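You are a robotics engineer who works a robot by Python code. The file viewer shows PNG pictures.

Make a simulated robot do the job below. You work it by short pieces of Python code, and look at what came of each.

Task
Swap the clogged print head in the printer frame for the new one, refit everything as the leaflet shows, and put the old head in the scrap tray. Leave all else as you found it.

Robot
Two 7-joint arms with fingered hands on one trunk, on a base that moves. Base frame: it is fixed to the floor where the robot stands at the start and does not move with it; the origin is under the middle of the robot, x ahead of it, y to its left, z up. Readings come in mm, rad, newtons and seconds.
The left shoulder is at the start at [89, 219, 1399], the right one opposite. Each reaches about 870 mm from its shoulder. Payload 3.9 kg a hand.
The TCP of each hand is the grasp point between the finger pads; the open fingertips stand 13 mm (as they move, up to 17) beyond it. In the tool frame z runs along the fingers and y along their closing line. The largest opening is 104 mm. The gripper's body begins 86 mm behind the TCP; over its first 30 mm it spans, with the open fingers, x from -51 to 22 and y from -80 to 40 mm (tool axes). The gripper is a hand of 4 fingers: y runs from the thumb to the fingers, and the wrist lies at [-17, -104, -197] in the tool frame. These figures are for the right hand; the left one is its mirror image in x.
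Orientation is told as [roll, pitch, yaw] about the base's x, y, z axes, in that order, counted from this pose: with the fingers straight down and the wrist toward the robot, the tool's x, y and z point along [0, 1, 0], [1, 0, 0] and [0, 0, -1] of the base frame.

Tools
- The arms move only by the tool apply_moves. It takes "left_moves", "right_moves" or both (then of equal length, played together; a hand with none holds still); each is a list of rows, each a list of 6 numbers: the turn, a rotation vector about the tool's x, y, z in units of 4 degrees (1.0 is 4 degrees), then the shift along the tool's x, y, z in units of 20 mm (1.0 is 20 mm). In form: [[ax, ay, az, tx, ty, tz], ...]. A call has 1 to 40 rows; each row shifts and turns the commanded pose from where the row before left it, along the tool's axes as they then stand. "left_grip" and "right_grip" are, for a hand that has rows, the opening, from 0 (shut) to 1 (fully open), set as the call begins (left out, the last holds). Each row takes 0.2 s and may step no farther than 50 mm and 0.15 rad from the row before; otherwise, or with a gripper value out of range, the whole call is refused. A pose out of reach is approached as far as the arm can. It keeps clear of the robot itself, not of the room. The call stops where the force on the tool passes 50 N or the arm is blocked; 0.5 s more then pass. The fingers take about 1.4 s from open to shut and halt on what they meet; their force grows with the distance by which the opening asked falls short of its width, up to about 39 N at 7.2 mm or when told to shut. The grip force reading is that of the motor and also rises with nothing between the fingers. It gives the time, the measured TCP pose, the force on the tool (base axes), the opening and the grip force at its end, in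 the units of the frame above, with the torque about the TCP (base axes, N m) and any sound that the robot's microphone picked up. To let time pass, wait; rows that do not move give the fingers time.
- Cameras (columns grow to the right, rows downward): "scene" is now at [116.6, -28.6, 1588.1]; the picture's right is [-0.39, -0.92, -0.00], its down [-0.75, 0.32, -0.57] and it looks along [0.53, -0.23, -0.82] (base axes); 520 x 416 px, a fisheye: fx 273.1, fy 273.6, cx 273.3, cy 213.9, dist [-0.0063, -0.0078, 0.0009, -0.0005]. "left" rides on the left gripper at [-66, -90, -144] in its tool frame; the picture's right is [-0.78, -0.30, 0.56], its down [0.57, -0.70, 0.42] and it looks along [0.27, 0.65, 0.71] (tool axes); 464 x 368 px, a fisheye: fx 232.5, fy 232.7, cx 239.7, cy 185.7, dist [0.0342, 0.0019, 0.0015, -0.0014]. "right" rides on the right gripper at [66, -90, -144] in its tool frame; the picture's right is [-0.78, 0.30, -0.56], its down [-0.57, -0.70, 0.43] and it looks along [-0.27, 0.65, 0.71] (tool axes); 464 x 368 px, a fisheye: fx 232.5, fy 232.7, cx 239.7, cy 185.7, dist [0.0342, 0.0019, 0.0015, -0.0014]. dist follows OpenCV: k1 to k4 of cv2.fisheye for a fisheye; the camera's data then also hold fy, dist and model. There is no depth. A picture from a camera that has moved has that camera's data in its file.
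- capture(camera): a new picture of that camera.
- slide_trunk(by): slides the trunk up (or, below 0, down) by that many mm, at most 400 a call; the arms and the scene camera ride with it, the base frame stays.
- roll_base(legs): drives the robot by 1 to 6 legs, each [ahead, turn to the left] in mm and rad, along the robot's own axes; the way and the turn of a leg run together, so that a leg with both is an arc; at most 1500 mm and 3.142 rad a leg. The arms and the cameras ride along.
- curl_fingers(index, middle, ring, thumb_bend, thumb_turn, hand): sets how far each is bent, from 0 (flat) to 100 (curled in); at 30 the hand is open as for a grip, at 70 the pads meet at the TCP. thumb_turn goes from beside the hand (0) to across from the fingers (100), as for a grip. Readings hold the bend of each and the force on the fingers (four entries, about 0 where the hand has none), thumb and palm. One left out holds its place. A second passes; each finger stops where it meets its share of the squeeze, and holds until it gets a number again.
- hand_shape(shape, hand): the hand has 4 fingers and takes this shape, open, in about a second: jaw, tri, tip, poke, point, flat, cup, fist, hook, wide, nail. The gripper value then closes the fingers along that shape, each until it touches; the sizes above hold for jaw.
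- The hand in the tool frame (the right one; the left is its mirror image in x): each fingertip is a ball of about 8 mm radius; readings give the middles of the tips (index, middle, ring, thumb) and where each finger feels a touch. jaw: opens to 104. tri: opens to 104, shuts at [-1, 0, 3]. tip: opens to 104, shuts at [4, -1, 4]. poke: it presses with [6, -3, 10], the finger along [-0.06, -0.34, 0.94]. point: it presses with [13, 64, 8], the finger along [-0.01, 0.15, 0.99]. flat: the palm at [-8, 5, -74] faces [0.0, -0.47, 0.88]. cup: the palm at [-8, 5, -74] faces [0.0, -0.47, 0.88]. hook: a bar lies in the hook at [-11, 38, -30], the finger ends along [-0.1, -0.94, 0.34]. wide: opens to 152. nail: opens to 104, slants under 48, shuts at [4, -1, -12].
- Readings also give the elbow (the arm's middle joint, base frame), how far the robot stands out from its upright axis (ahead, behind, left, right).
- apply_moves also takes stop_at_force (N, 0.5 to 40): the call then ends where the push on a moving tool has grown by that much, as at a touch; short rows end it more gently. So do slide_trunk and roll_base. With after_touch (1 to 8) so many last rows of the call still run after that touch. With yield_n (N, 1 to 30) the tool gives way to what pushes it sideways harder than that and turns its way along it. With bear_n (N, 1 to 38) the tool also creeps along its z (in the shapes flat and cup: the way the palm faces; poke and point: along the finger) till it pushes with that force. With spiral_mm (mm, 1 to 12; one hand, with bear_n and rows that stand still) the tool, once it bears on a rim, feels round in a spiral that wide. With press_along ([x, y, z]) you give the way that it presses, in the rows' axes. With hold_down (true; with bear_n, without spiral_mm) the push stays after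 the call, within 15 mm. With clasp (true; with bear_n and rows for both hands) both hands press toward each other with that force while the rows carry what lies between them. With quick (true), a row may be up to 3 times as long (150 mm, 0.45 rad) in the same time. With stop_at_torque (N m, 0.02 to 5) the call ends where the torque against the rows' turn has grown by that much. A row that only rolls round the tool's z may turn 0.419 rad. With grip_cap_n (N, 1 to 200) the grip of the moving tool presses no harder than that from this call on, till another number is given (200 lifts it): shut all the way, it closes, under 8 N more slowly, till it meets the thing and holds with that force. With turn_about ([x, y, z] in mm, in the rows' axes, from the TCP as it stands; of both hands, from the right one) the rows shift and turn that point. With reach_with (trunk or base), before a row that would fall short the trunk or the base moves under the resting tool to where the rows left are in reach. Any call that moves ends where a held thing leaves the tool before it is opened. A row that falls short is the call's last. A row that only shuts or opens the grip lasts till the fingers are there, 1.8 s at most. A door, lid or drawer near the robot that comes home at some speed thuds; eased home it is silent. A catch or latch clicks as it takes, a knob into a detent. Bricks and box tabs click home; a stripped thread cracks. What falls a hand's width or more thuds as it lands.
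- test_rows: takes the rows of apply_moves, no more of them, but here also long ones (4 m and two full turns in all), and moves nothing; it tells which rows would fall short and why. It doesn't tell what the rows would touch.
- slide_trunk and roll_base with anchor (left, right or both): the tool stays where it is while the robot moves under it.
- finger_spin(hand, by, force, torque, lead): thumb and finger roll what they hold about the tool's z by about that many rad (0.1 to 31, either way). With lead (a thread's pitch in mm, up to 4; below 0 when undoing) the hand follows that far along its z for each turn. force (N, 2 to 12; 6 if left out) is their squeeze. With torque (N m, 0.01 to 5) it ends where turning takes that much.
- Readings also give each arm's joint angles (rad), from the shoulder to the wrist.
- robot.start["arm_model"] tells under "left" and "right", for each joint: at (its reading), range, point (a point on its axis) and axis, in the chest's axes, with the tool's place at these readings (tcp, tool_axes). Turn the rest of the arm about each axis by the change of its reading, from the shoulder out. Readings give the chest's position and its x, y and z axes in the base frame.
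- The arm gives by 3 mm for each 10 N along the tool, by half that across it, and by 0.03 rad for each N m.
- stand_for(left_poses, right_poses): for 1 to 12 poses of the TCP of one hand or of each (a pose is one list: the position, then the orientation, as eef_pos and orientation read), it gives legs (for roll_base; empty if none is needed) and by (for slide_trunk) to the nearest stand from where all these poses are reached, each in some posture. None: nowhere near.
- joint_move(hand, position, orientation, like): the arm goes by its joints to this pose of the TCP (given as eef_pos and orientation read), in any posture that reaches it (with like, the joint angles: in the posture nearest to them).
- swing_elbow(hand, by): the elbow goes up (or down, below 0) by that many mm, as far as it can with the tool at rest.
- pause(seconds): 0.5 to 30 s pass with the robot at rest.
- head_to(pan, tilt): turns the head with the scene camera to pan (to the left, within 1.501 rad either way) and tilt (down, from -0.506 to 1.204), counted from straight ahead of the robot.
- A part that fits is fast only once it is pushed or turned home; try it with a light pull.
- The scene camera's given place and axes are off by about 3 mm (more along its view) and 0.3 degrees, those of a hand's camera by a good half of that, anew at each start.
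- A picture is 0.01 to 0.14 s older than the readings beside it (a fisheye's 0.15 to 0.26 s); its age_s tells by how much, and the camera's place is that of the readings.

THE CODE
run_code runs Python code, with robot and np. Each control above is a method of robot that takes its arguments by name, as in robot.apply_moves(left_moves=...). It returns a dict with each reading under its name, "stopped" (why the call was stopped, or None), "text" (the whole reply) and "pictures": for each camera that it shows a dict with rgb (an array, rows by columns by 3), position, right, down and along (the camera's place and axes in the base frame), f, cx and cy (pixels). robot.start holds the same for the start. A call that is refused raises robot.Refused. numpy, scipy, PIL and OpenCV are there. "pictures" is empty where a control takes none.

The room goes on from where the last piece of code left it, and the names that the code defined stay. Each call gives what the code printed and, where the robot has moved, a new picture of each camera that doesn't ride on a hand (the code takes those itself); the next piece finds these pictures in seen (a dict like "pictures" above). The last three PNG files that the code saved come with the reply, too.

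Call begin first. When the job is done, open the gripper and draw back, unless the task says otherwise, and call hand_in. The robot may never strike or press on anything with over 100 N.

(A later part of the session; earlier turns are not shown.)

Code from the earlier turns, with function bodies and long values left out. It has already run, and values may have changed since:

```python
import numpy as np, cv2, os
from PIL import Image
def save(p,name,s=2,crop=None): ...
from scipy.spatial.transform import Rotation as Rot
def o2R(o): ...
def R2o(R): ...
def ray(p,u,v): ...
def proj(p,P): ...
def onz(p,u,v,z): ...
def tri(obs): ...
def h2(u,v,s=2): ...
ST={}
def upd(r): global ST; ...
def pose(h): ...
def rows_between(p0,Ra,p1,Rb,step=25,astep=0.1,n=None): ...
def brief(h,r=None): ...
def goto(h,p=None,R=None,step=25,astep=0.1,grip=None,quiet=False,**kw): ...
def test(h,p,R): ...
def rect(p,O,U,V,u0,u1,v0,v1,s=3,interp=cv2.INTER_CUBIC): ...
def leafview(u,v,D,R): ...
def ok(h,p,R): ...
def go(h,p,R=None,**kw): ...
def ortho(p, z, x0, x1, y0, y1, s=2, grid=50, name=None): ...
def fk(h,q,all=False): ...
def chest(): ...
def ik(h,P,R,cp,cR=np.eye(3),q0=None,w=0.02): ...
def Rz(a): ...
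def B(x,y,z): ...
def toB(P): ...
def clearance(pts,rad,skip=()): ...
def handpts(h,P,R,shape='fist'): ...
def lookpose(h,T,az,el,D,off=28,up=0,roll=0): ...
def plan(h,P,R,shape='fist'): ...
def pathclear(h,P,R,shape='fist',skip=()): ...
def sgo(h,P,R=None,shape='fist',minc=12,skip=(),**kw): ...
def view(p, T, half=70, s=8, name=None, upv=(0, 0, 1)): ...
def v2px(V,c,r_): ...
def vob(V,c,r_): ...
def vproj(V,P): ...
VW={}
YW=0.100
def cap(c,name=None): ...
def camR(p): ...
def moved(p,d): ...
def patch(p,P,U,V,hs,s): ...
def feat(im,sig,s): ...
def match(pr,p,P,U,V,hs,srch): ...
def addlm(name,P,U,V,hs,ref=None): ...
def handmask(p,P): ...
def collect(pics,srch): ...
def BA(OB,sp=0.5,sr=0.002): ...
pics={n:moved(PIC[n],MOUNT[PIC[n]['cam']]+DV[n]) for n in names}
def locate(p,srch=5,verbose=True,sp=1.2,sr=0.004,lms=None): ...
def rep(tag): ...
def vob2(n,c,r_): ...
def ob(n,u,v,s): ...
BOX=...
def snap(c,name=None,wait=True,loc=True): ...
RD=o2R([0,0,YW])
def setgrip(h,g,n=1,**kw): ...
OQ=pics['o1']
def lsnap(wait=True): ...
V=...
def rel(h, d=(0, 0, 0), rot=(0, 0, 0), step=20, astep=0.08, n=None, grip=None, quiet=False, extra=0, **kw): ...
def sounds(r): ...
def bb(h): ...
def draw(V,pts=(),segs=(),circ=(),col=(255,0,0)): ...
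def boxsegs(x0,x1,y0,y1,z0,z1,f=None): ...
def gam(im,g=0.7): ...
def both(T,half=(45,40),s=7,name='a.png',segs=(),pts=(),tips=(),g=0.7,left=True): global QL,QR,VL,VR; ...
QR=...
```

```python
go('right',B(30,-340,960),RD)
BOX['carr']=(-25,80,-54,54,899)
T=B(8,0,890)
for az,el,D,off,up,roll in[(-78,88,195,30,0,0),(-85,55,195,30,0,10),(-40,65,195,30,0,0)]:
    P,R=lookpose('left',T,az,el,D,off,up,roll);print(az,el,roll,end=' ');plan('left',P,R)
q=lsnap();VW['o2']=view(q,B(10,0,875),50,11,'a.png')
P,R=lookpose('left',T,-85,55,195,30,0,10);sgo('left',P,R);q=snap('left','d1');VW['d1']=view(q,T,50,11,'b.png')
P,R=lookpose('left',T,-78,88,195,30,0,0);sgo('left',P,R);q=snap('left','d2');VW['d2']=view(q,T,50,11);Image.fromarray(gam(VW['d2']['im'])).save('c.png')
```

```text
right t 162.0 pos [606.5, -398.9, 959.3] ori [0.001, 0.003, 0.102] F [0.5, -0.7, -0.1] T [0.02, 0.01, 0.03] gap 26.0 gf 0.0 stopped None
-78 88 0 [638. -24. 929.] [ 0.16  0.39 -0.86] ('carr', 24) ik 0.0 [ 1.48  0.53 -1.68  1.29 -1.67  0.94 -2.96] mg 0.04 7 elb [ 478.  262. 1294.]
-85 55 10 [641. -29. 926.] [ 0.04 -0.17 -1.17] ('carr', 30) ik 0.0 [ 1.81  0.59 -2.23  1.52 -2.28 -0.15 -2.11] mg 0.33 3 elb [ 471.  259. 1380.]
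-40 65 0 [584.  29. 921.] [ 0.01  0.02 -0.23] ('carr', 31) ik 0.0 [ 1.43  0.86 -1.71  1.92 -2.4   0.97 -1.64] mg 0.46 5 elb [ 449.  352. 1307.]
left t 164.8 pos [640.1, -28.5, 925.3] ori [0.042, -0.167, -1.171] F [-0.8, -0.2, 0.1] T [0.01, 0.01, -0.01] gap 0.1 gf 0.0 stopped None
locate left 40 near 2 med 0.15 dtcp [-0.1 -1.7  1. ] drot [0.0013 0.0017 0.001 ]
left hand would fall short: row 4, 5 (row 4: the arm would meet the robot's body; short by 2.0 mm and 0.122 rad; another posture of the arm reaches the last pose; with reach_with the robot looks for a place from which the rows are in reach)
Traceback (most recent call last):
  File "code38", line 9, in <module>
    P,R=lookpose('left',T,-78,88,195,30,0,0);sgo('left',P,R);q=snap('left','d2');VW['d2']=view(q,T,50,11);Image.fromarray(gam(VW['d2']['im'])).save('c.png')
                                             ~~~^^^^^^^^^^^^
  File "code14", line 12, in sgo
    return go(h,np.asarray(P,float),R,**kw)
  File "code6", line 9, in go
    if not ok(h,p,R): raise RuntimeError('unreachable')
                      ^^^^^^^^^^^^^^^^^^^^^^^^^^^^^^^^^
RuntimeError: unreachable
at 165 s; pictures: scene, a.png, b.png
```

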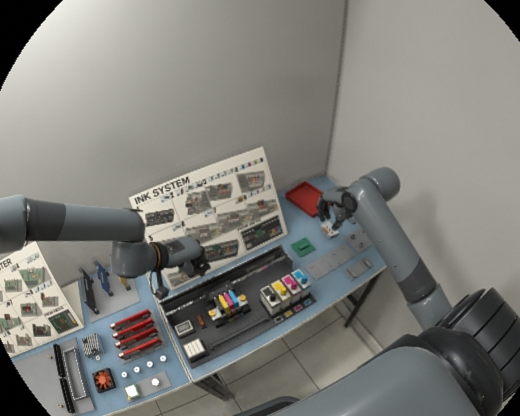

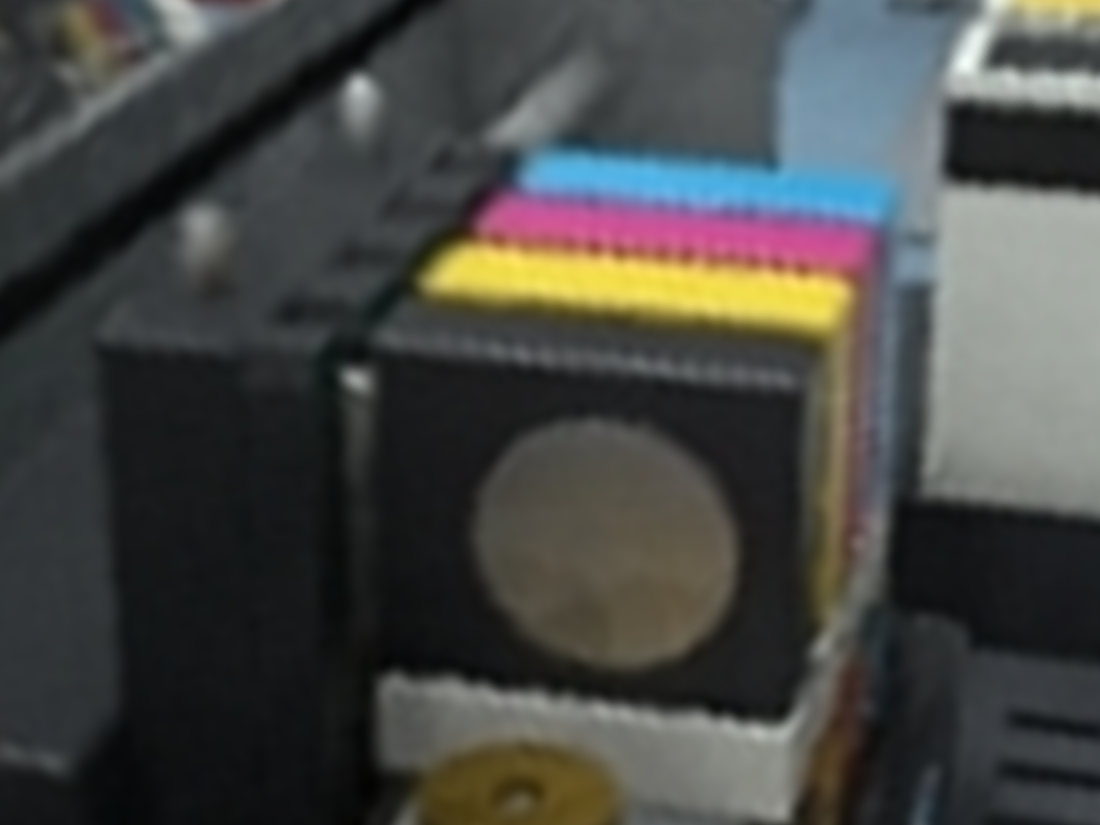

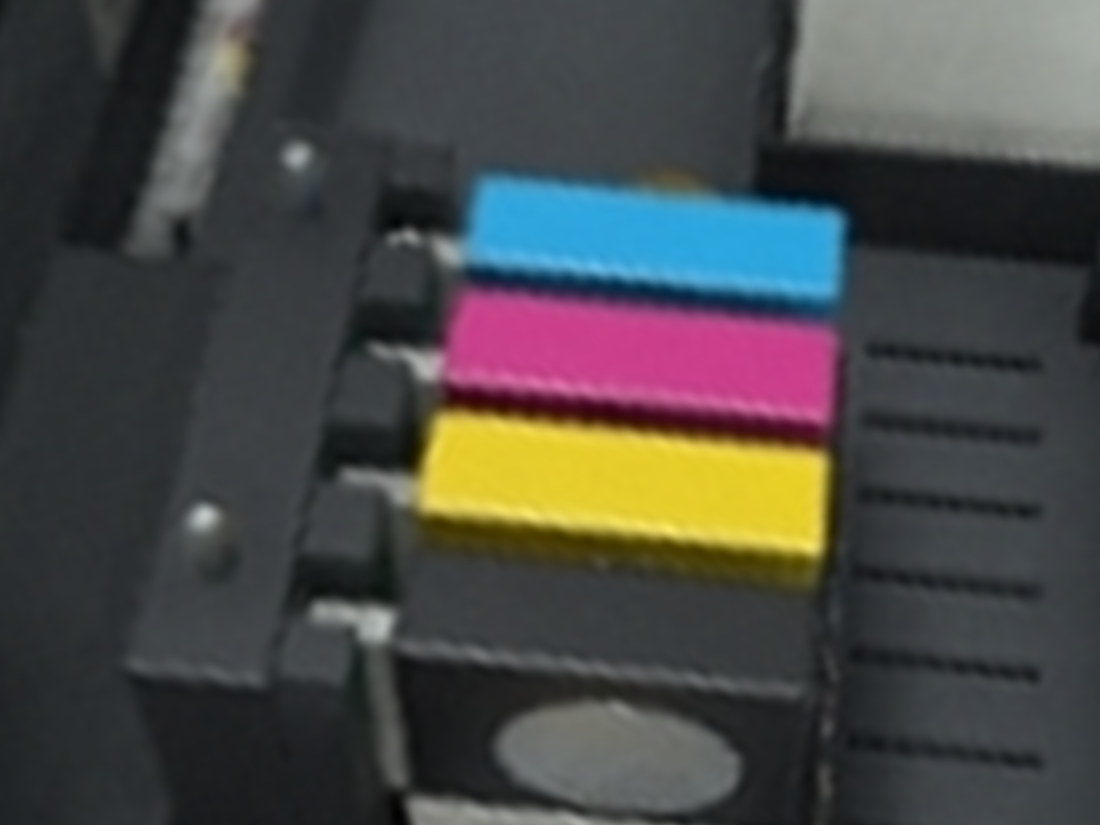

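```python
P,R=lookpose('left',T,-45,68,190,30,0,0);sgo('left',P,R);q=snap('left','d2');VW['d2']=view(q,T,50,11);Image.fromarray(gam(VW['d2']['im'])).save('a.png')
P,R=lookpose('left',T,-10,88,185,30,0,0);sgo('left',P,R);q=snap('left','d3');VW['d3']=view(q,T,50,11);Image.fromarray(gam(VW['d3']['im'])).save('b.png');print(ST['left_joint angles'])
```

```text
left t 168.1 pos [595.2, 22.0, 918.7] ori [0.026, 0.07, -0.325] F [-0.2, 0.3, -1.1] T [-0.03, 0.02, 0.03] gap 0.1 gf 0.0 stopped None
locate left 39 near 0 med 0.09 dtcp [-2.   0.6 -1.1] drot [ 0.0003  0.0017 -0.0004]
left t 170.6 pos [548.6, 33.7, 918.5] ori [0.155, 0.397, 0.33] F [0.0, -0.5, -0.3] T [-0.03, 0.0, -0.01] gap 0.1 gf 0.1 stopped None
locate left 16 near 0 med 0.06 dtcp [-2.6  0.6  0.1] drot [0.0003 0.0002 0.0017]
[1.592, 0.668, -1.841, 1.658, -1.752, 1.164, -1.517]
at 171 s; pictures: scene, a.png, b.png
```

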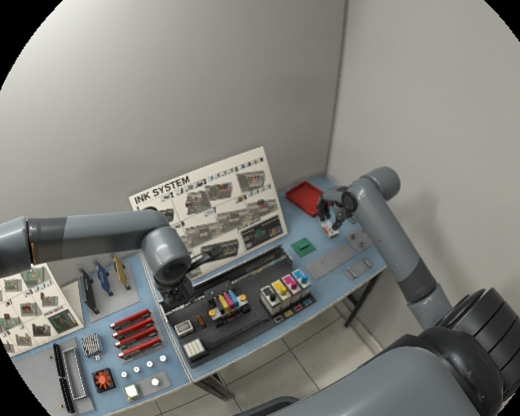

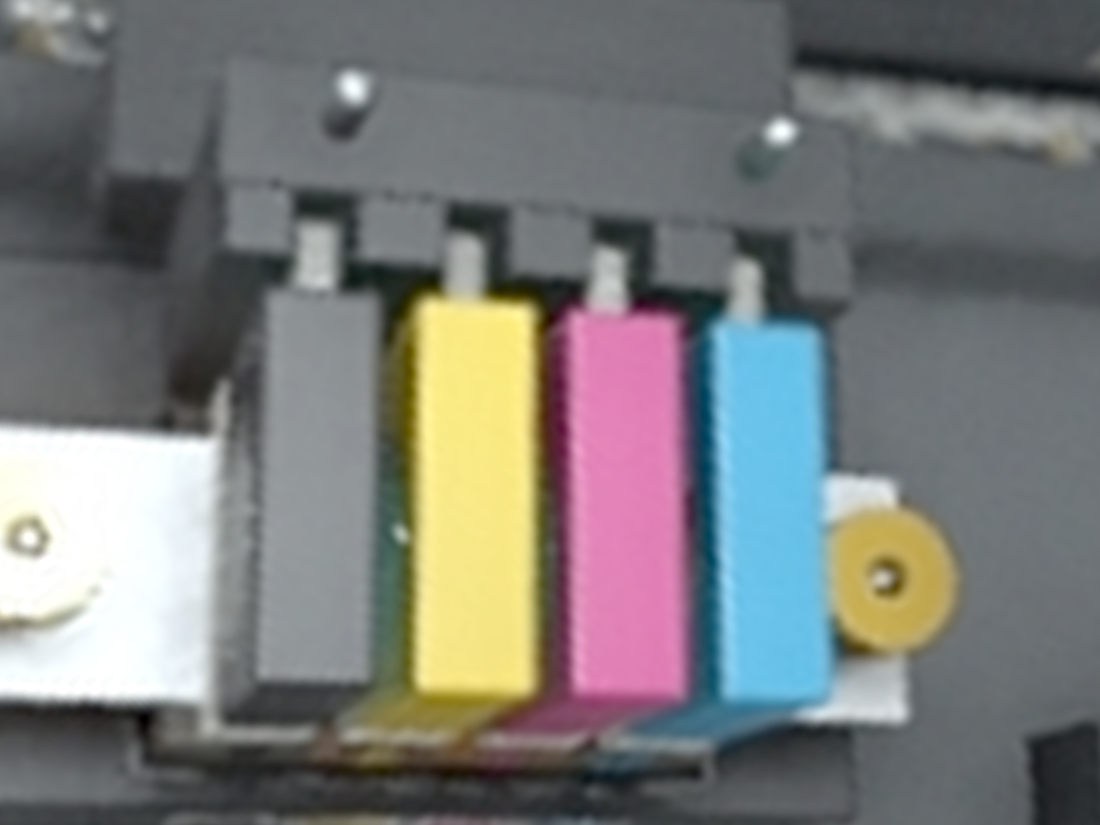

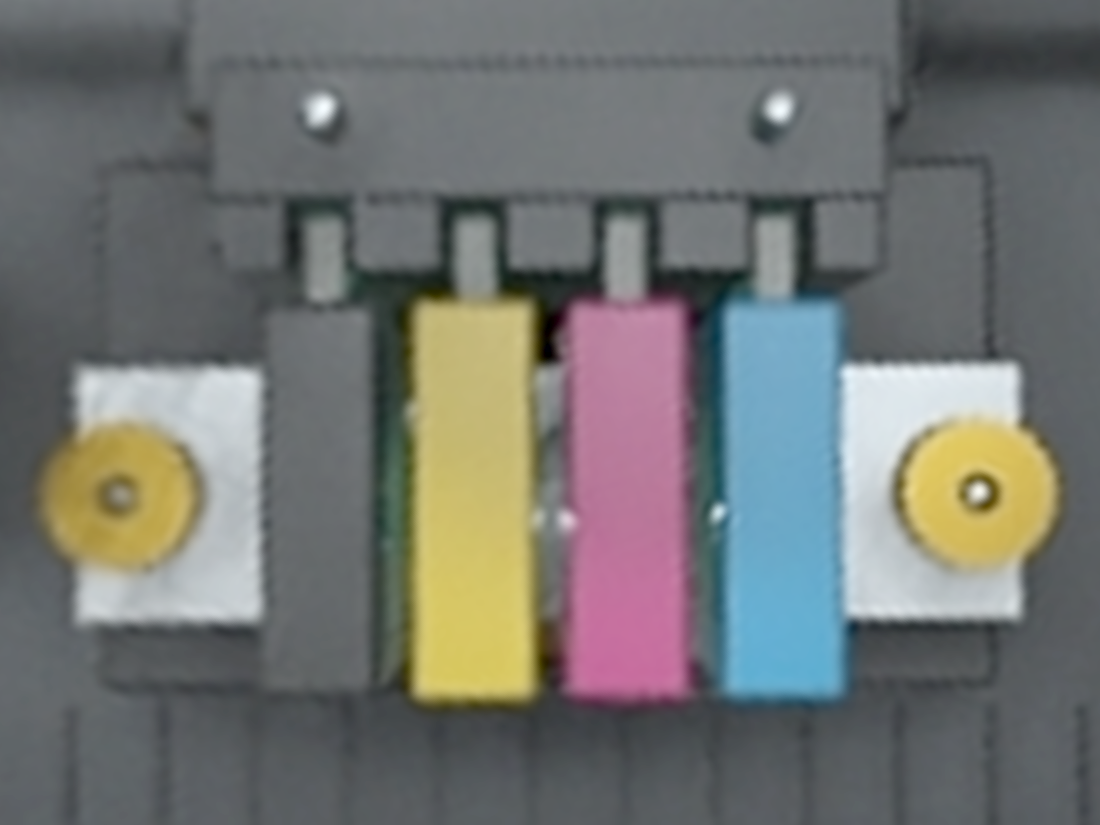

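```python
FD={'kFL':dict(d3=(265,693),d2=(257,679),d1=(808,688),o2=(805,385)),
'kBL':dict(d3=(268,305),d2=(266,290),d1=(392,641),o2=(372,340)),
'cFR':dict(d3=(846,698),d2=(831,698),d1=(846,212),o2=(898,188)),
'cBR':dict(d3=(840,299),d2=(820,322),d1=(482,175),o2=(535,148)),
'yFL':dict(d3=(413,698),d2=(415,694),d1=(824,555),o2=(838,335)),
'yBL':dict(d3=(414,298),d2=(419,300),d1=(419,514),o2=(418,288)),
'yBR':dict(d3=(534,298),d2=(537,302),d1=(440,412)),
'wBL':dict(d3=(213,65),d2=(229,58),d1=(127,664),o2=(100,345)),
'wFL':dict(d3=(213,200),d2=(222,183),d1=(268,682),o2=(237,355)),
'r0FL':dict(d3=(222,270),d2=(225,248),d1=(345,685),o2=(325,365)),
'r0FR':dict(d3=(283,270),d2=(290,252),d1=(355,630)),
'r1FL':dict(d3=(357,270),d2=(360,259),d1=(368,560)),
'r1FR':dict(d3=(440,270),d2=(444,263),d1=(382,490)),
'tailBL':dict(d3=(305,213),d2=(298,222),d1=(310,617)),
'pinL':dict(d3=(321,108),d2=(352,87),d1=(205,517),o2=(205,212)),
'pinR':dict(d3=(778,106),d2=(781,131),d1=(296,153),o2=(360,82)),
'nutL':dict(d3=(120,495),d2=(27,537),o2=(520,792)),
'nutR':dict(d3=(979,492),d2=(885,578))}
for k,v in FD.items():
    P,e=tri([vob(VW[n],*c) for n,c in v.items()]);print(k,toB(P).round(1),e)
```

```text
kFL [-17.3  25.6 890.9] [0.1, 0.3, 0.7, 0.4]
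kBL [ 17.7  25.8 890.9] [0.3, 0.9, 0.7, 0.1]
cFR [-17.3 -26.5 890.6] [0.8, 0.4, 0.1, 0.4]
cBR [ 18.4 -26.  891.5] [0.3, 0.0, 0.3, 0.4]
yFL [-17.9  12.1 890.1] [0.4, 0.3, 0.5, 0.2]
yBL [ 18.   12.4 890.4] [0.5, 0.6, 0.2, 0.3]
yBR [ 18.2   1.4 890.4] [0.3, 0.2, 0.4]
wBL [ 39.5  30.4 890.1] [0.4, 0.3, 0.5, 0.2]
wFL [ 27.4  30.5 890.4] [0.2, 0.4, 0.5, 0.1]
r0FL [ 20.9  29.8 890.1] [0.1, 0.3, 0.6, 0.7]
r0FR [ 21.2  24.2 890. ] [0.3, 0.1, 0.4]
r1FL [ 21.2  17.6 890.2] [0.3, 0.3, 0.5]
r1FR [ 21.4  10.  889.9] [0.5, 0.1, 0.4]
tailBL [ 26.   22.6 887.2] [0.7, 1.0, 0.6]
pinL [ 34.2  20.  898.4] [0.2, 0.4, 0.3, 0.1]
pinR [ 34.5 -19.8 898.8] [0.1, 0.3, 0.3, 0.1]
nutL [ -0.1  44.8 862.6] [0.3, 0.4, 0.1]
nutR [  0.4 -45.3 861.1] [0.0, 0.0]
at 171 s; pictures: none, as the robot has not moved
```

```python
T=B(5,10,890)
OBS=lookpose('left',T,-86,16,215,33,0,15);plan('left',*OBS)
sgo('left',[595,40,950],o2R([0,0,-0.3]))
sgo('left',[610,60,960],o2R([0,-0.5,-0.8]));print(ST['left_joint angles'])
sgo('left',*OBS,minc=10);print(ST['left_joint angles'])
OQ=snap('left','o3');save(OQ,'a.png',2)
V=view(OQ,B(10,0,880),50,11);V['im']=gam(V['im']);draw(V,[B(34.2,20,898.4),B(34.4,-20,898.6),B(0,45,862.3)],boxsegs(-18,18,15.7,26.3,890.5,890.5)+boxsegs(-18,18,1.7,12.3,890.5,890.5)+boxsegs(-18,18,-26.3,-15.7,890.5,890.5)+boxsegs(-14,14,-52,52,850.3,850.3));Image.fromarray(V['im']).save('b.png')
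```

```text
[638.  22. 916.] [-0.17 -0.85 -1.03] ('back', 1) ik 0.0 [ 1.07  0.91 -1.74  1.34 -2.33 -0.78 -2.54] mg 0.46 7 elb [ 409.  391. 1220.]
left t 173.1 pos [594.6, 38.7, 949.6] ori [-0.001, 0.0, -0.301] F [-0.3, -0.3, -0.3] T [0.0, -0.05, 0.04] gap 0.1 gf 0.1 stopped None
left t 175.3 pos [610.3, 60.9, 961.7] ori [0.003, -0.498, -0.8] F [-0.3, 0.1, 0.3] T [-0.02, 0.0, 0.0] gap 0.1 gf 0.1 stopped None
[0.815, 1.246, -1.21, 2.044, -2.88, 0.225, -2.1]
Traceback (most recent call last):
  File "code41", line 6, in <module>
    sgo('left',*OBS,minc=10);print(ST['left_joint angles'])
    ~~~^^^^^^^^^^^^^^^^^^^^^
  File "code14", line 11, in sgo
    if c[1]<minc: raise RuntimeError('tight %s'%(c,))
                  ^^^^^^^^^^^^^^^^^^^^^^^^^^^^^^^^^^^
RuntimeError: tight ('back', 1)
at 175 s; pictures: scene
```

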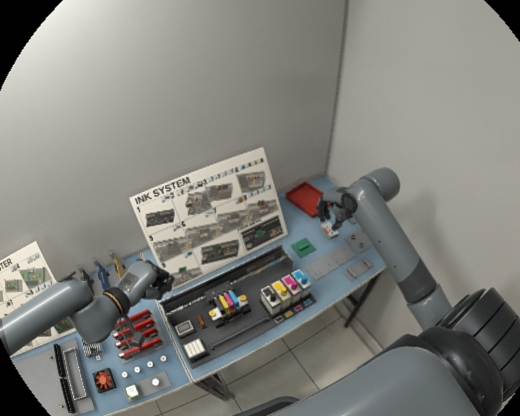

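```python
OBS=lookpose('left',T,-86,17,215,33,0,27);plan('left',*OBS)
sgo('left',*OBS,minc=10);print(ST['left_joint angles'])
OQ=snap('left','o3');save(OQ,'a.png',2)
V=view(OQ,B(10,0,880),50,11);V['im']=gam(V['im']);draw(V,[B(34.2,20,898.4),B(34.4,-20,898.6),B(0,45,862.3)],boxsegs(-18,18,15.7,26.3,890.5,890.5)+boxsegs(-18,18,1.7,12.3,890.5,890.5)+boxsegs(-18,18,-26.3,-15.7,890.5,890.5)+boxsegs(-14,14,-52,52,850.3,850.3));Image.fromarray(V['im']).save('b.png')
```

```text
[635.  15. 937.] [ 0.14 -0.88 -1.32] ('back', 23) ik 0.0 [ 1.07  0.94 -1.68  1.4  -2.41 -0.76 -2.69] mg 0.31 7 elb [ 406.  399. 1228.]
left t 176.8 pos [635.3, 15.1, 935.0] ori [0.134, -0.882, -1.322] F [-0.5, 0.3, -0.2] T [-0.04, 0.04, -0.04] gap 0.1 gf 0.1 stopped None
[0.778, 0.949, -1.248, 1.48, -2.88, -0.623, -2.409]
locate left 18 near 0 med 0.11 dtcp [ 0.1 -1.4  2.6] drot [ 0.0031  0.0007 -0.0011]
at 177 s; pictures: scene, a.png, b.png
```

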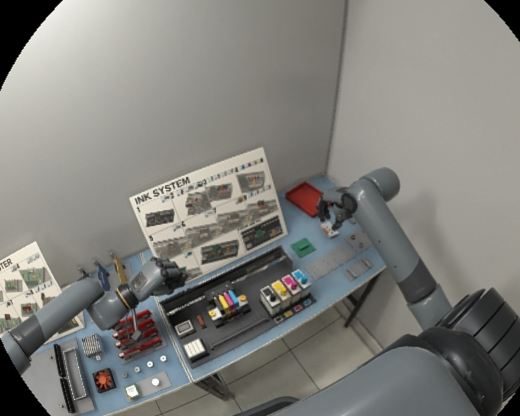

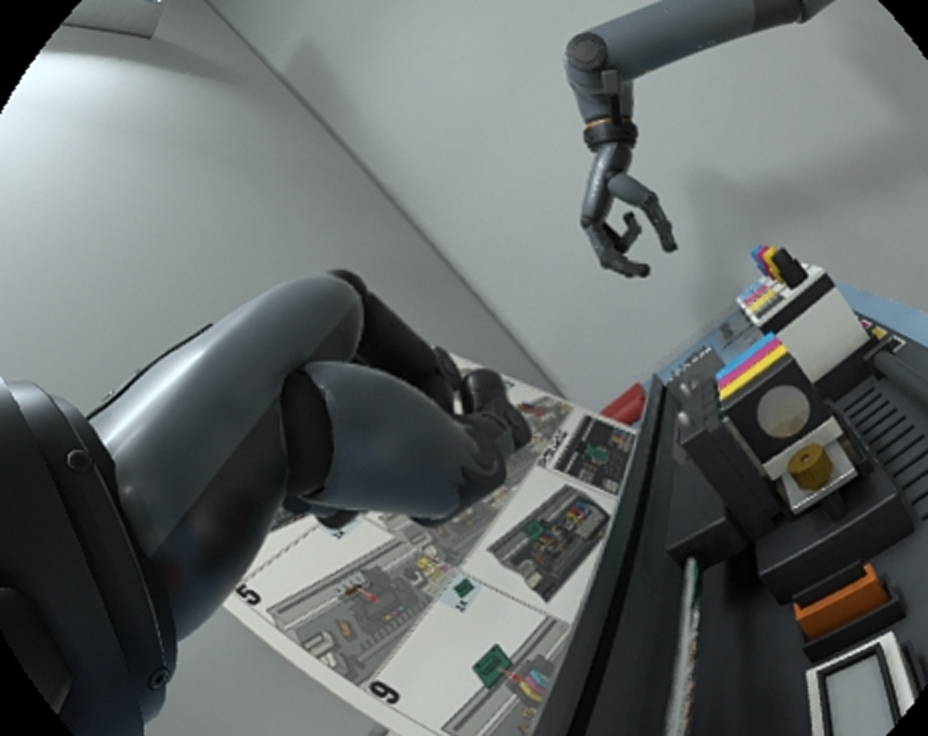

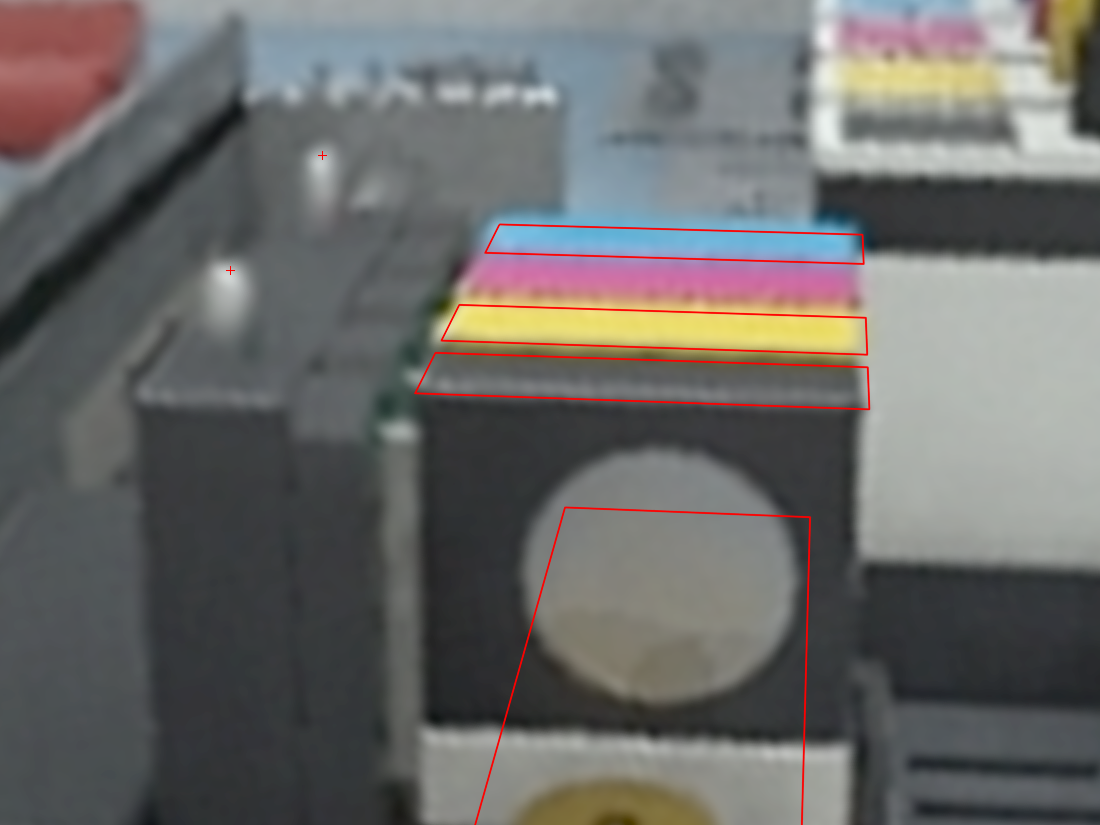

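```python
def shiftcam(q,d): 
    q=dict(q);q['position']=q['position']+Rz(YW)@np.array(d,float);return q
OQ=shiftcam(OQ,(-0.35,0,-0.7));pics['o3']=OQ
upd(robot.hand_shape(shape='nail',hand='right'))
setgrip('right',0.40,2)
tp=np.array(ST['right_fingertips']);print(tp,ST['right_finger_gap'])
def pinchR(pitch,skew,yaw=0,roll=0):
    # skew: tool turned about its z so that the thumb-index line lies in the bench x-z plane
    return o2R([roll,pitch,YW+yaw])@Rot.from_rotvec([0,0,skew]).as_matrix()
sk=np.arctan2(tp[0,0]-tp[3,0],tp[0,1]-tp[3,1]);print(sk)
R=pinchR(-0.4,sk);print((R@(tp[0]-tp[3]))@Rz(YW))
go('right',B(-10,-150,965),R)
P=B(21,21,925)-R@tp[0];plan('right',P,R)
go('right',P+[0,0,20],R);go('right',P,R);bb('right');print(ST['right_joint angles'],ST['right_elbow'])
both(B(0,21,920),half=(55,50),s=6,tips=(0,3));
V=view(QL,B(22,21,925),(20,20),20);V2=view(QL,B(-32,21,905),(20,20),20);Image.fromarray(gam(np.hstack([V['im'],V2['im']]))).save('b.png')
```

```text
[[ 10.1  27.6 -10.9]
 [-10.8  -2.8 -46. ]
 [-30.7  -7.2 -54.1]
 [  0.8 -29.7 -12.9]] 41.5
0.16090061460814045
[54.24624889 -0.         20.76353731]
right t 182.5 pos [549.8, -216.4, 965.0] ori [0.068, -0.396, -0.08] F [0.3, 0.1, -0.8] T [-0.01, 0.0, 0.01] gap 41.7 gf 0.1 stopped None
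[541. -48. 904.] [ 0.07 -0.39 -0.07] ('carr', 9) ik 0.0 [-0.17  0.42 -0.94  2.02 -0.83 -1.06  1.29] mg 0.49 4 elb [ 137. -319. 1020.]
right t 184.3 pos [541.8, -47.8, 923.5] ori [0.067, -0.396, -0.072] F [-0.2, -0.1, 0.0] T [0.0, -0.01, -0.02] gap 41.7 gf 0.0 stopped None
right t 184.8 pos [538.4, -48.9, 904.3] ori [0.067, -0.396, -0.07] F [-0.2, 0.6, 0.1] T [0.02, 0.0, -0.03] gap 41.7 gf 0.1 stopped None
right B [ -4.   15.3 904.3] ori [ 0.067 -0.396 -0.17 ] F [-0.1  0.6  0.1] T [ 0.02 -0.   -0.03] gap 41.7 gf 0.1 ff [0.0, 0.0, 0.0, 0.0, 0.1, 0.1] stop: None
[-0.356, 0.216, -0.808, 2.011, -0.916, -0.894, 1.091] [82.7, -261.4, 1013.6]
locate right 30 near 3 med 0.1 dtcp [-0.1 -1.5  0.6] drot [-0.0017 -0.0006 -0.0056]
vis tcp B [ -4.14  13.84 905.31] ori [ 0.0652 -0.3967 -0.1769]
tips B [[18.2, 19.4, 926.6], [-36.1, 20.2, 906.3]]
at 185 s; pictures: scene, a.png, b.png
```

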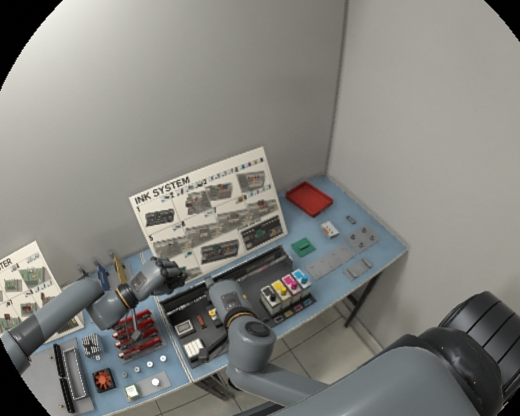

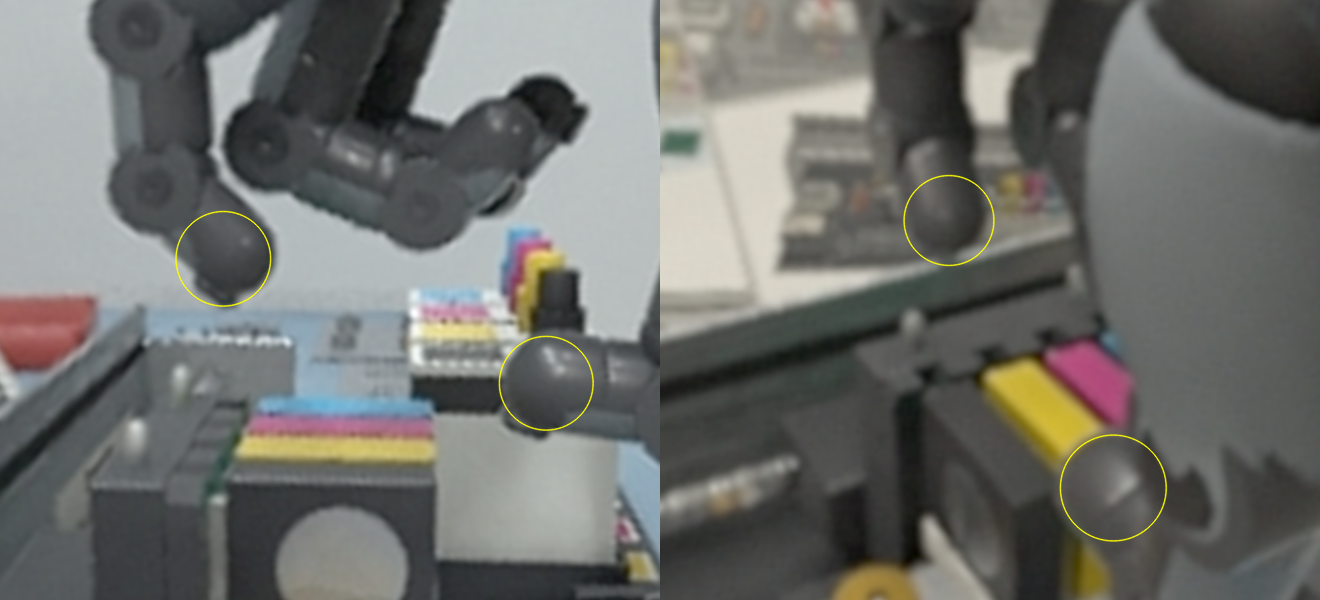

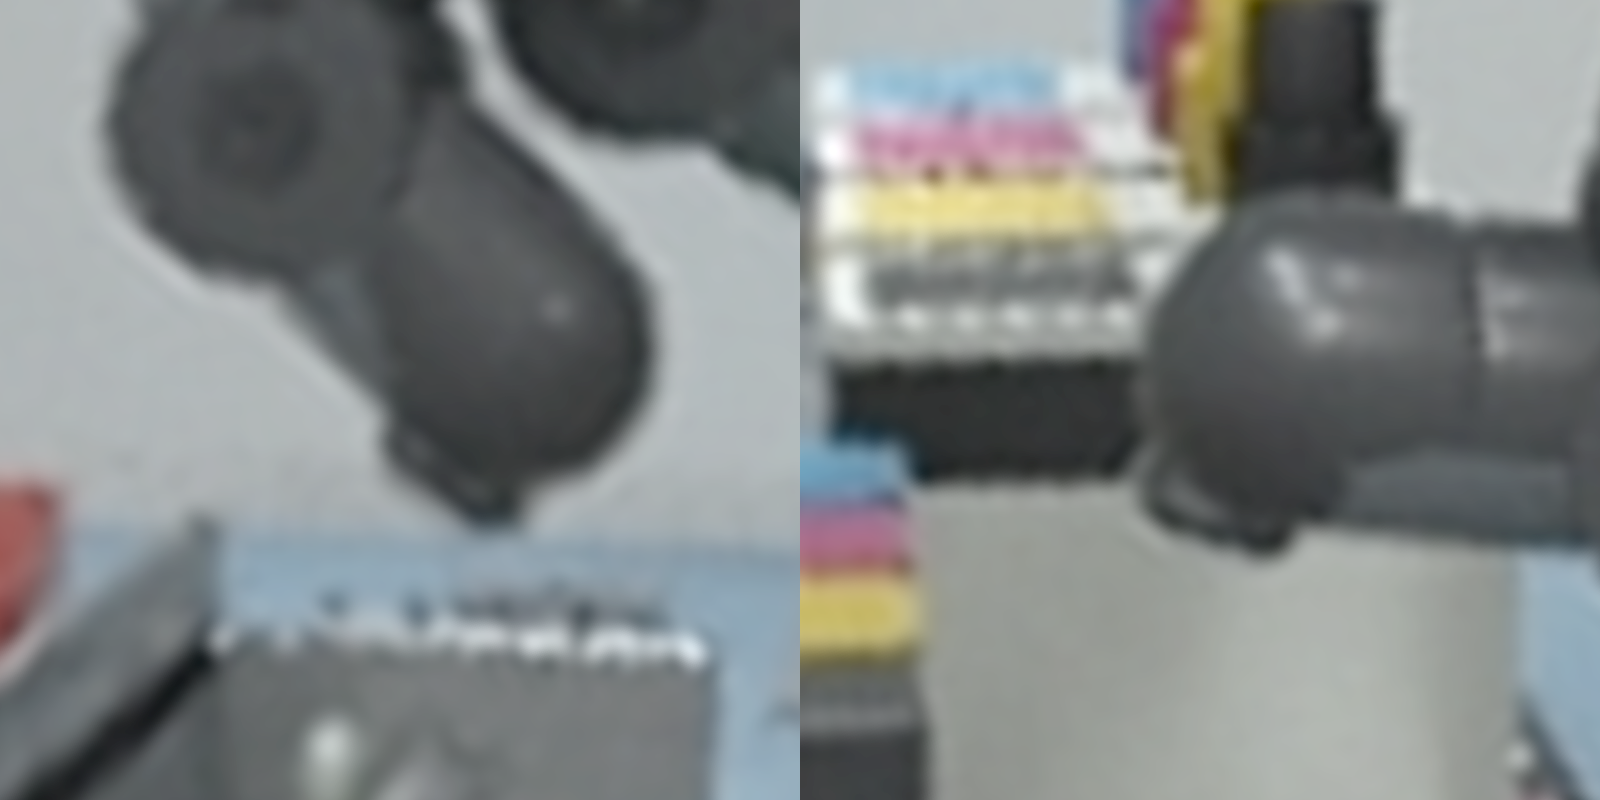

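```python
setgrip('right',0.365,3)
rel('right',(3.5,1.3,-20),rot=(0,-0.02,0.008),step=8)
def side(T=(2,21,885),half=(40,26),s=16,name='b.png',q=None,grid=True,y=None):
    q=q or QL;V=view(q,B(*T),half,s);V['im']=gam(V['im'],0.6);y=T[1] if y is None else y
    if grid:
        draw(V,segs=[(B(18,y,886),B(18,y,890.5)),(B(18,y,890.5),B(-18,y,890.5)),(B(-18,y,890.5),B(-18,y,870)),(B(21,y,886),B(21,y,890)),(B(21,y,890),B(27.4,y,890))])
    Image.fromarray(V['im']).save(name);return V
both(B(0,21,890),half=(45,40),s=7,tips=(0,3),segs=[(B(22,21,890.5),B(-18,21,890.5)),(B(-18,21,890.5),B(-18,21,860))]);side(T=(0,21,890));
```

```text
right B [  0.3  18.5 885.9] ori [ 0.069 -0.412 -0.163] F [-0.4  0.3 -0.1] T [ 0.01 -0.02 -0.01] gap 39.0 gf 0.0 ff [0.0, 0.0, 0.0, 0.0, 0.1, 0.0] stop: None
   >> right joints allow a turn about the tool's z of: [0.524, -2.269]
locate right 31 near 2 med 0.12 dtcp [-0.  -0.6  0.6] drot [ 0.0006 -0.0014 -0.0041]
vis tcp B [  0.38  18.   886.51] ori [ 0.0697 -0.4143 -0.1714]
tips B [[20.4, 24.0, 908.4], [-30.6, 23.6, 887.1]]
at 188 s; pictures: scene, a.png, b.png
```

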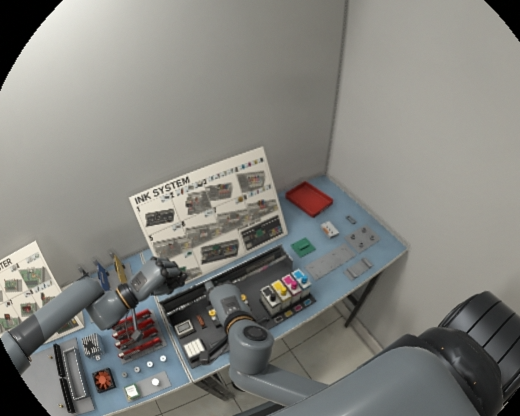

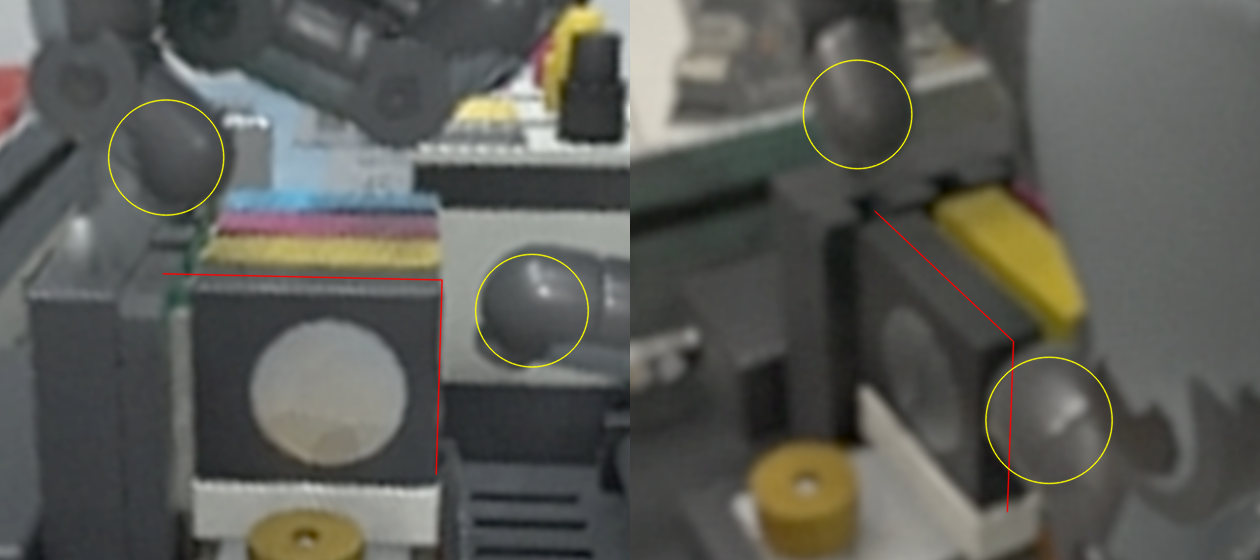

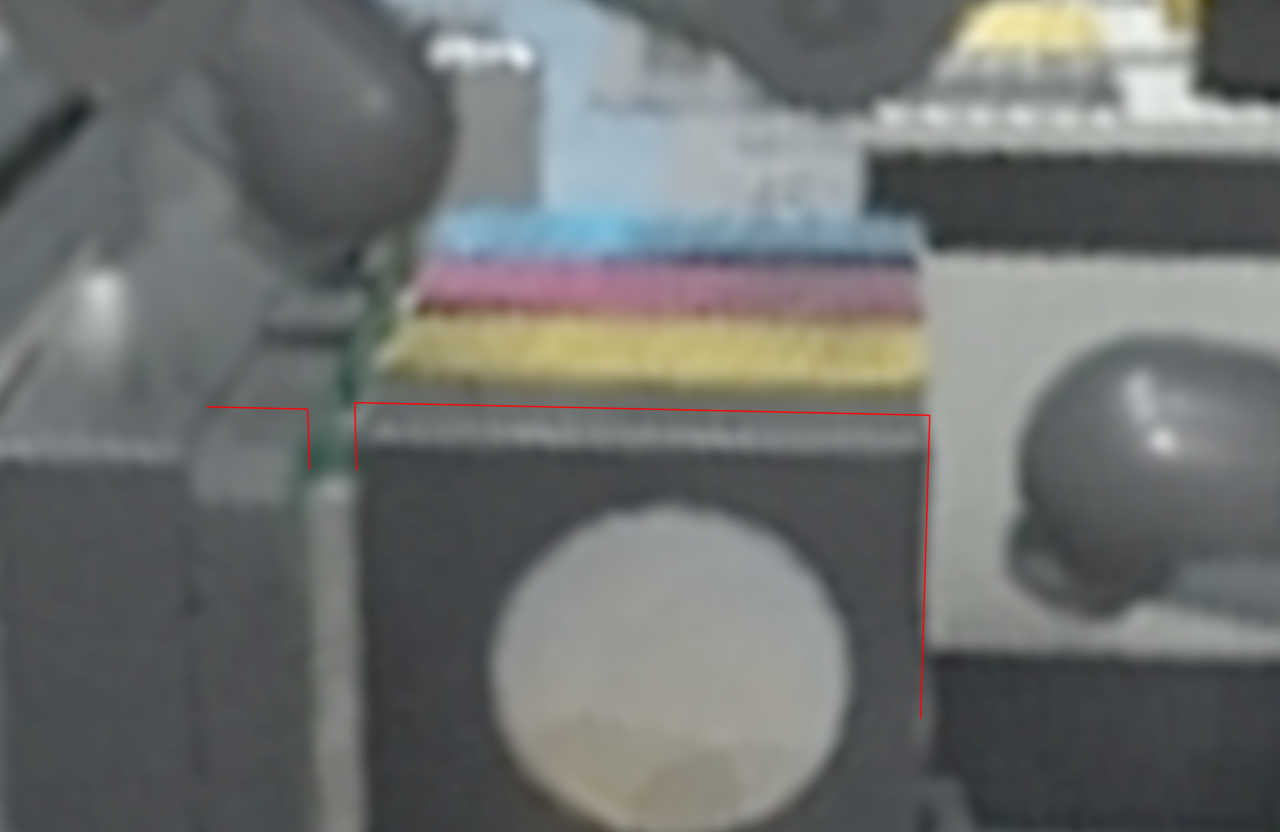

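```python
rel('right',(1.2,-2.7,-5))
rel('right',(0,0,-10),step=1.5,stop_at_force=3)
both(B(0,21,885),half=(45,40),s=7,tips=(0,3),segs=[(B(22,21,890.5),B(-18,21,890.5)),(B(-18,21,890.5),B(-18,21,860))]);side();
```

```text
right B [  1.9  14.  880.3] ori [ 0.069 -0.411 -0.167] F [-0.2  0.4  0.2] T [-0.02 -0.01 -0.02] gap 39.0 gf 0.1 ff [0.1, 0.1, 0.0, 0.1, 0.1, 0.0] stop: None
   >> right joints allow a turn about the tool's z of: [0.524, -2.443]
right B [  1.8  15.2 875. ] ori [ 0.072 -0.416 -0.168] F [ 0.1 -0.   1.3] T [ 0.04 -0.01 -0.02] gap 38.3 gf 0.0 ff [2.0, 0.0, 0.0, 0.1, 0.0, 0.1] stop: stopped in row 6 (right hand): the force on the tool changed by as much as was asked; the commanded pose now lies on the row's line, as far along as the tool got
   >> right joints allow a turn about the tool's z of: [0.524, -2.443]
   >> stopped in row 6 (right hand): the force on the tool changed by as much as was asked; the commanded pose now lies on the row's line, as far along as the tool got
locate right 35 near 1 med 0.11 dtcp [-0.9 -0.1 -0.5] drot [ 0.0002 -0.0011 -0.0032]
vis tcp B [  0.83  15.23 874.46] ori [ 0.0723 -0.416  -0.1703]
tips B [[20.8, 21.3, 896.4], [-30.2, 20.8, 875.0]]
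at 191 s; pictures: scene, a.png, b.png
```

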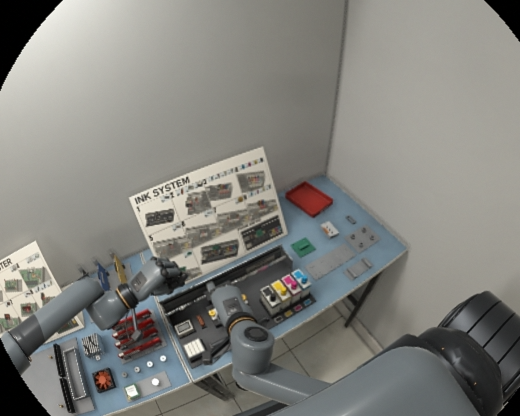

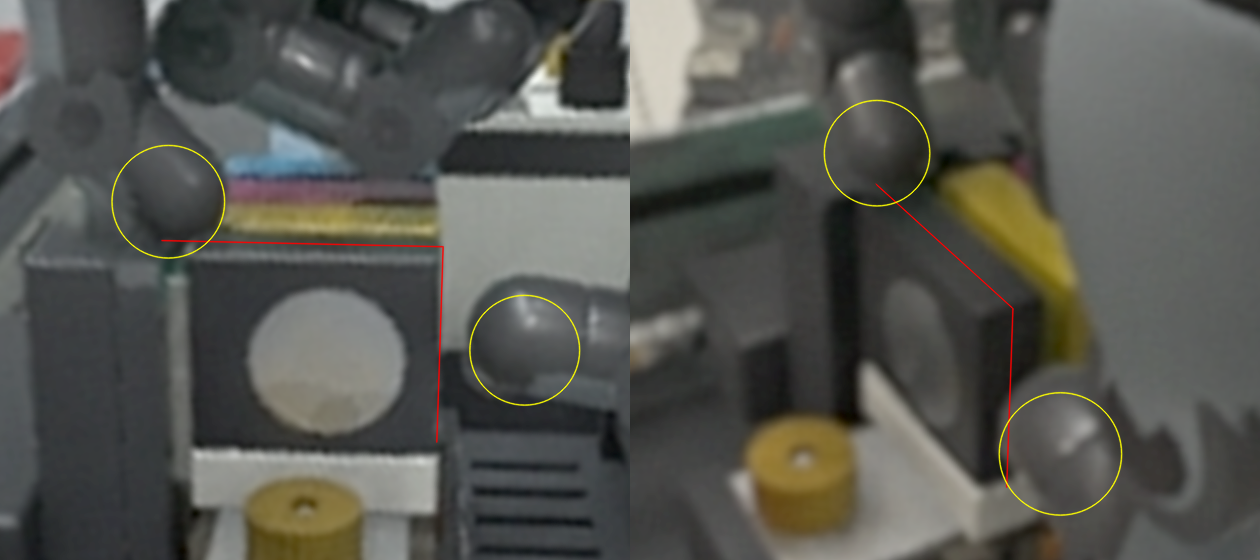

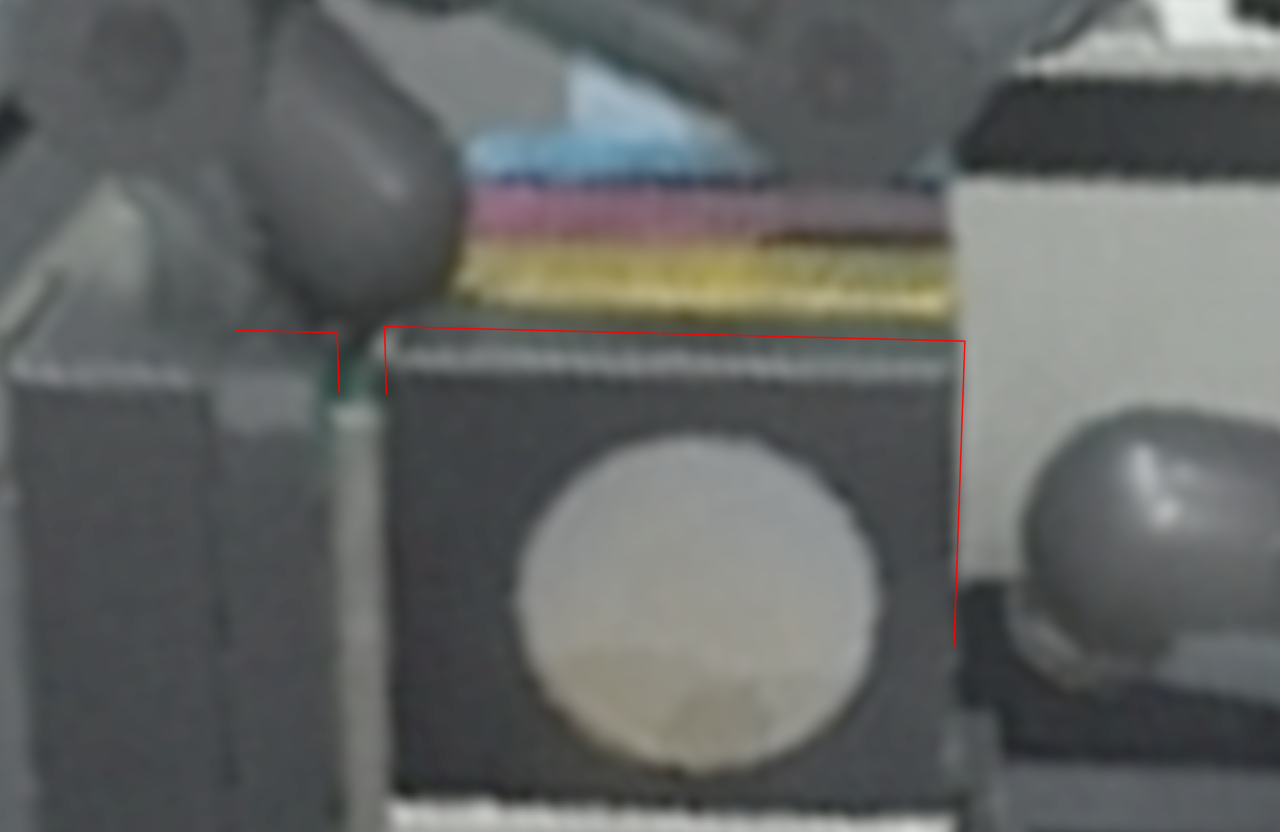

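```python
def down_axis(h): return [float(x) for x in pose(h)[1].T@np.array([0,0,-1.])]
r=upd(robot.apply_moves(right_moves=[[0]*6]*3,right_grip=0,grip_cap_n=14,bear_n=3,press_along=down_axis('right')));bb('right');sounds(r)
both(B(0,21,885),half=(45,40),s=7,tips=(0,3));side();bb('right');print(QR['hand'] is None,[ (k,v) for k,v in ST.items() if 'touch' in k or 'feel' in k])
```

```text
right B [  2.3  15.3 875.2] ori [ 0.072 -0.415 -0.167] F [ 1.2 -0.4  3. ] T [ 0.01 -0.01 -0.03] gap 34.9 gf 5.4 ff [5.4, 0.0, 0.0, 0.0, 2.3, 0.0] stop: None
   >> right joints allow a turn about the tool's z of: [0.524, -2.443]
locate right 35 near 1 med 0.13 dtcp [-0.9 -2.1 -1.1] drot [-0.0005  0.0004 -0.0032]
vis tcp B [  1.09  13.   873.16] ori [ 0.0714 -0.4146 -0.17  ]
tips B [[20.4, 17.7, 894.6], [-25.7, 16.9, 875.3]]
right B [  2.2  15.  874.3] ori [ 0.072 -0.415 -0.167] F [1.6 0.4 2.5] T [ 0.03 -0.03 -0.01] gap 34.9 gf 4.9 ff [5.3, 0.0, 0.0, 0.0, 2.3, 0.1] stop: None
False [('right_touch', [[7.6, 20.3, -4.8], None, None, [6.3, -19.3, -4.5]])]
at 192 s; pictures: scene, a.png, b.png
```

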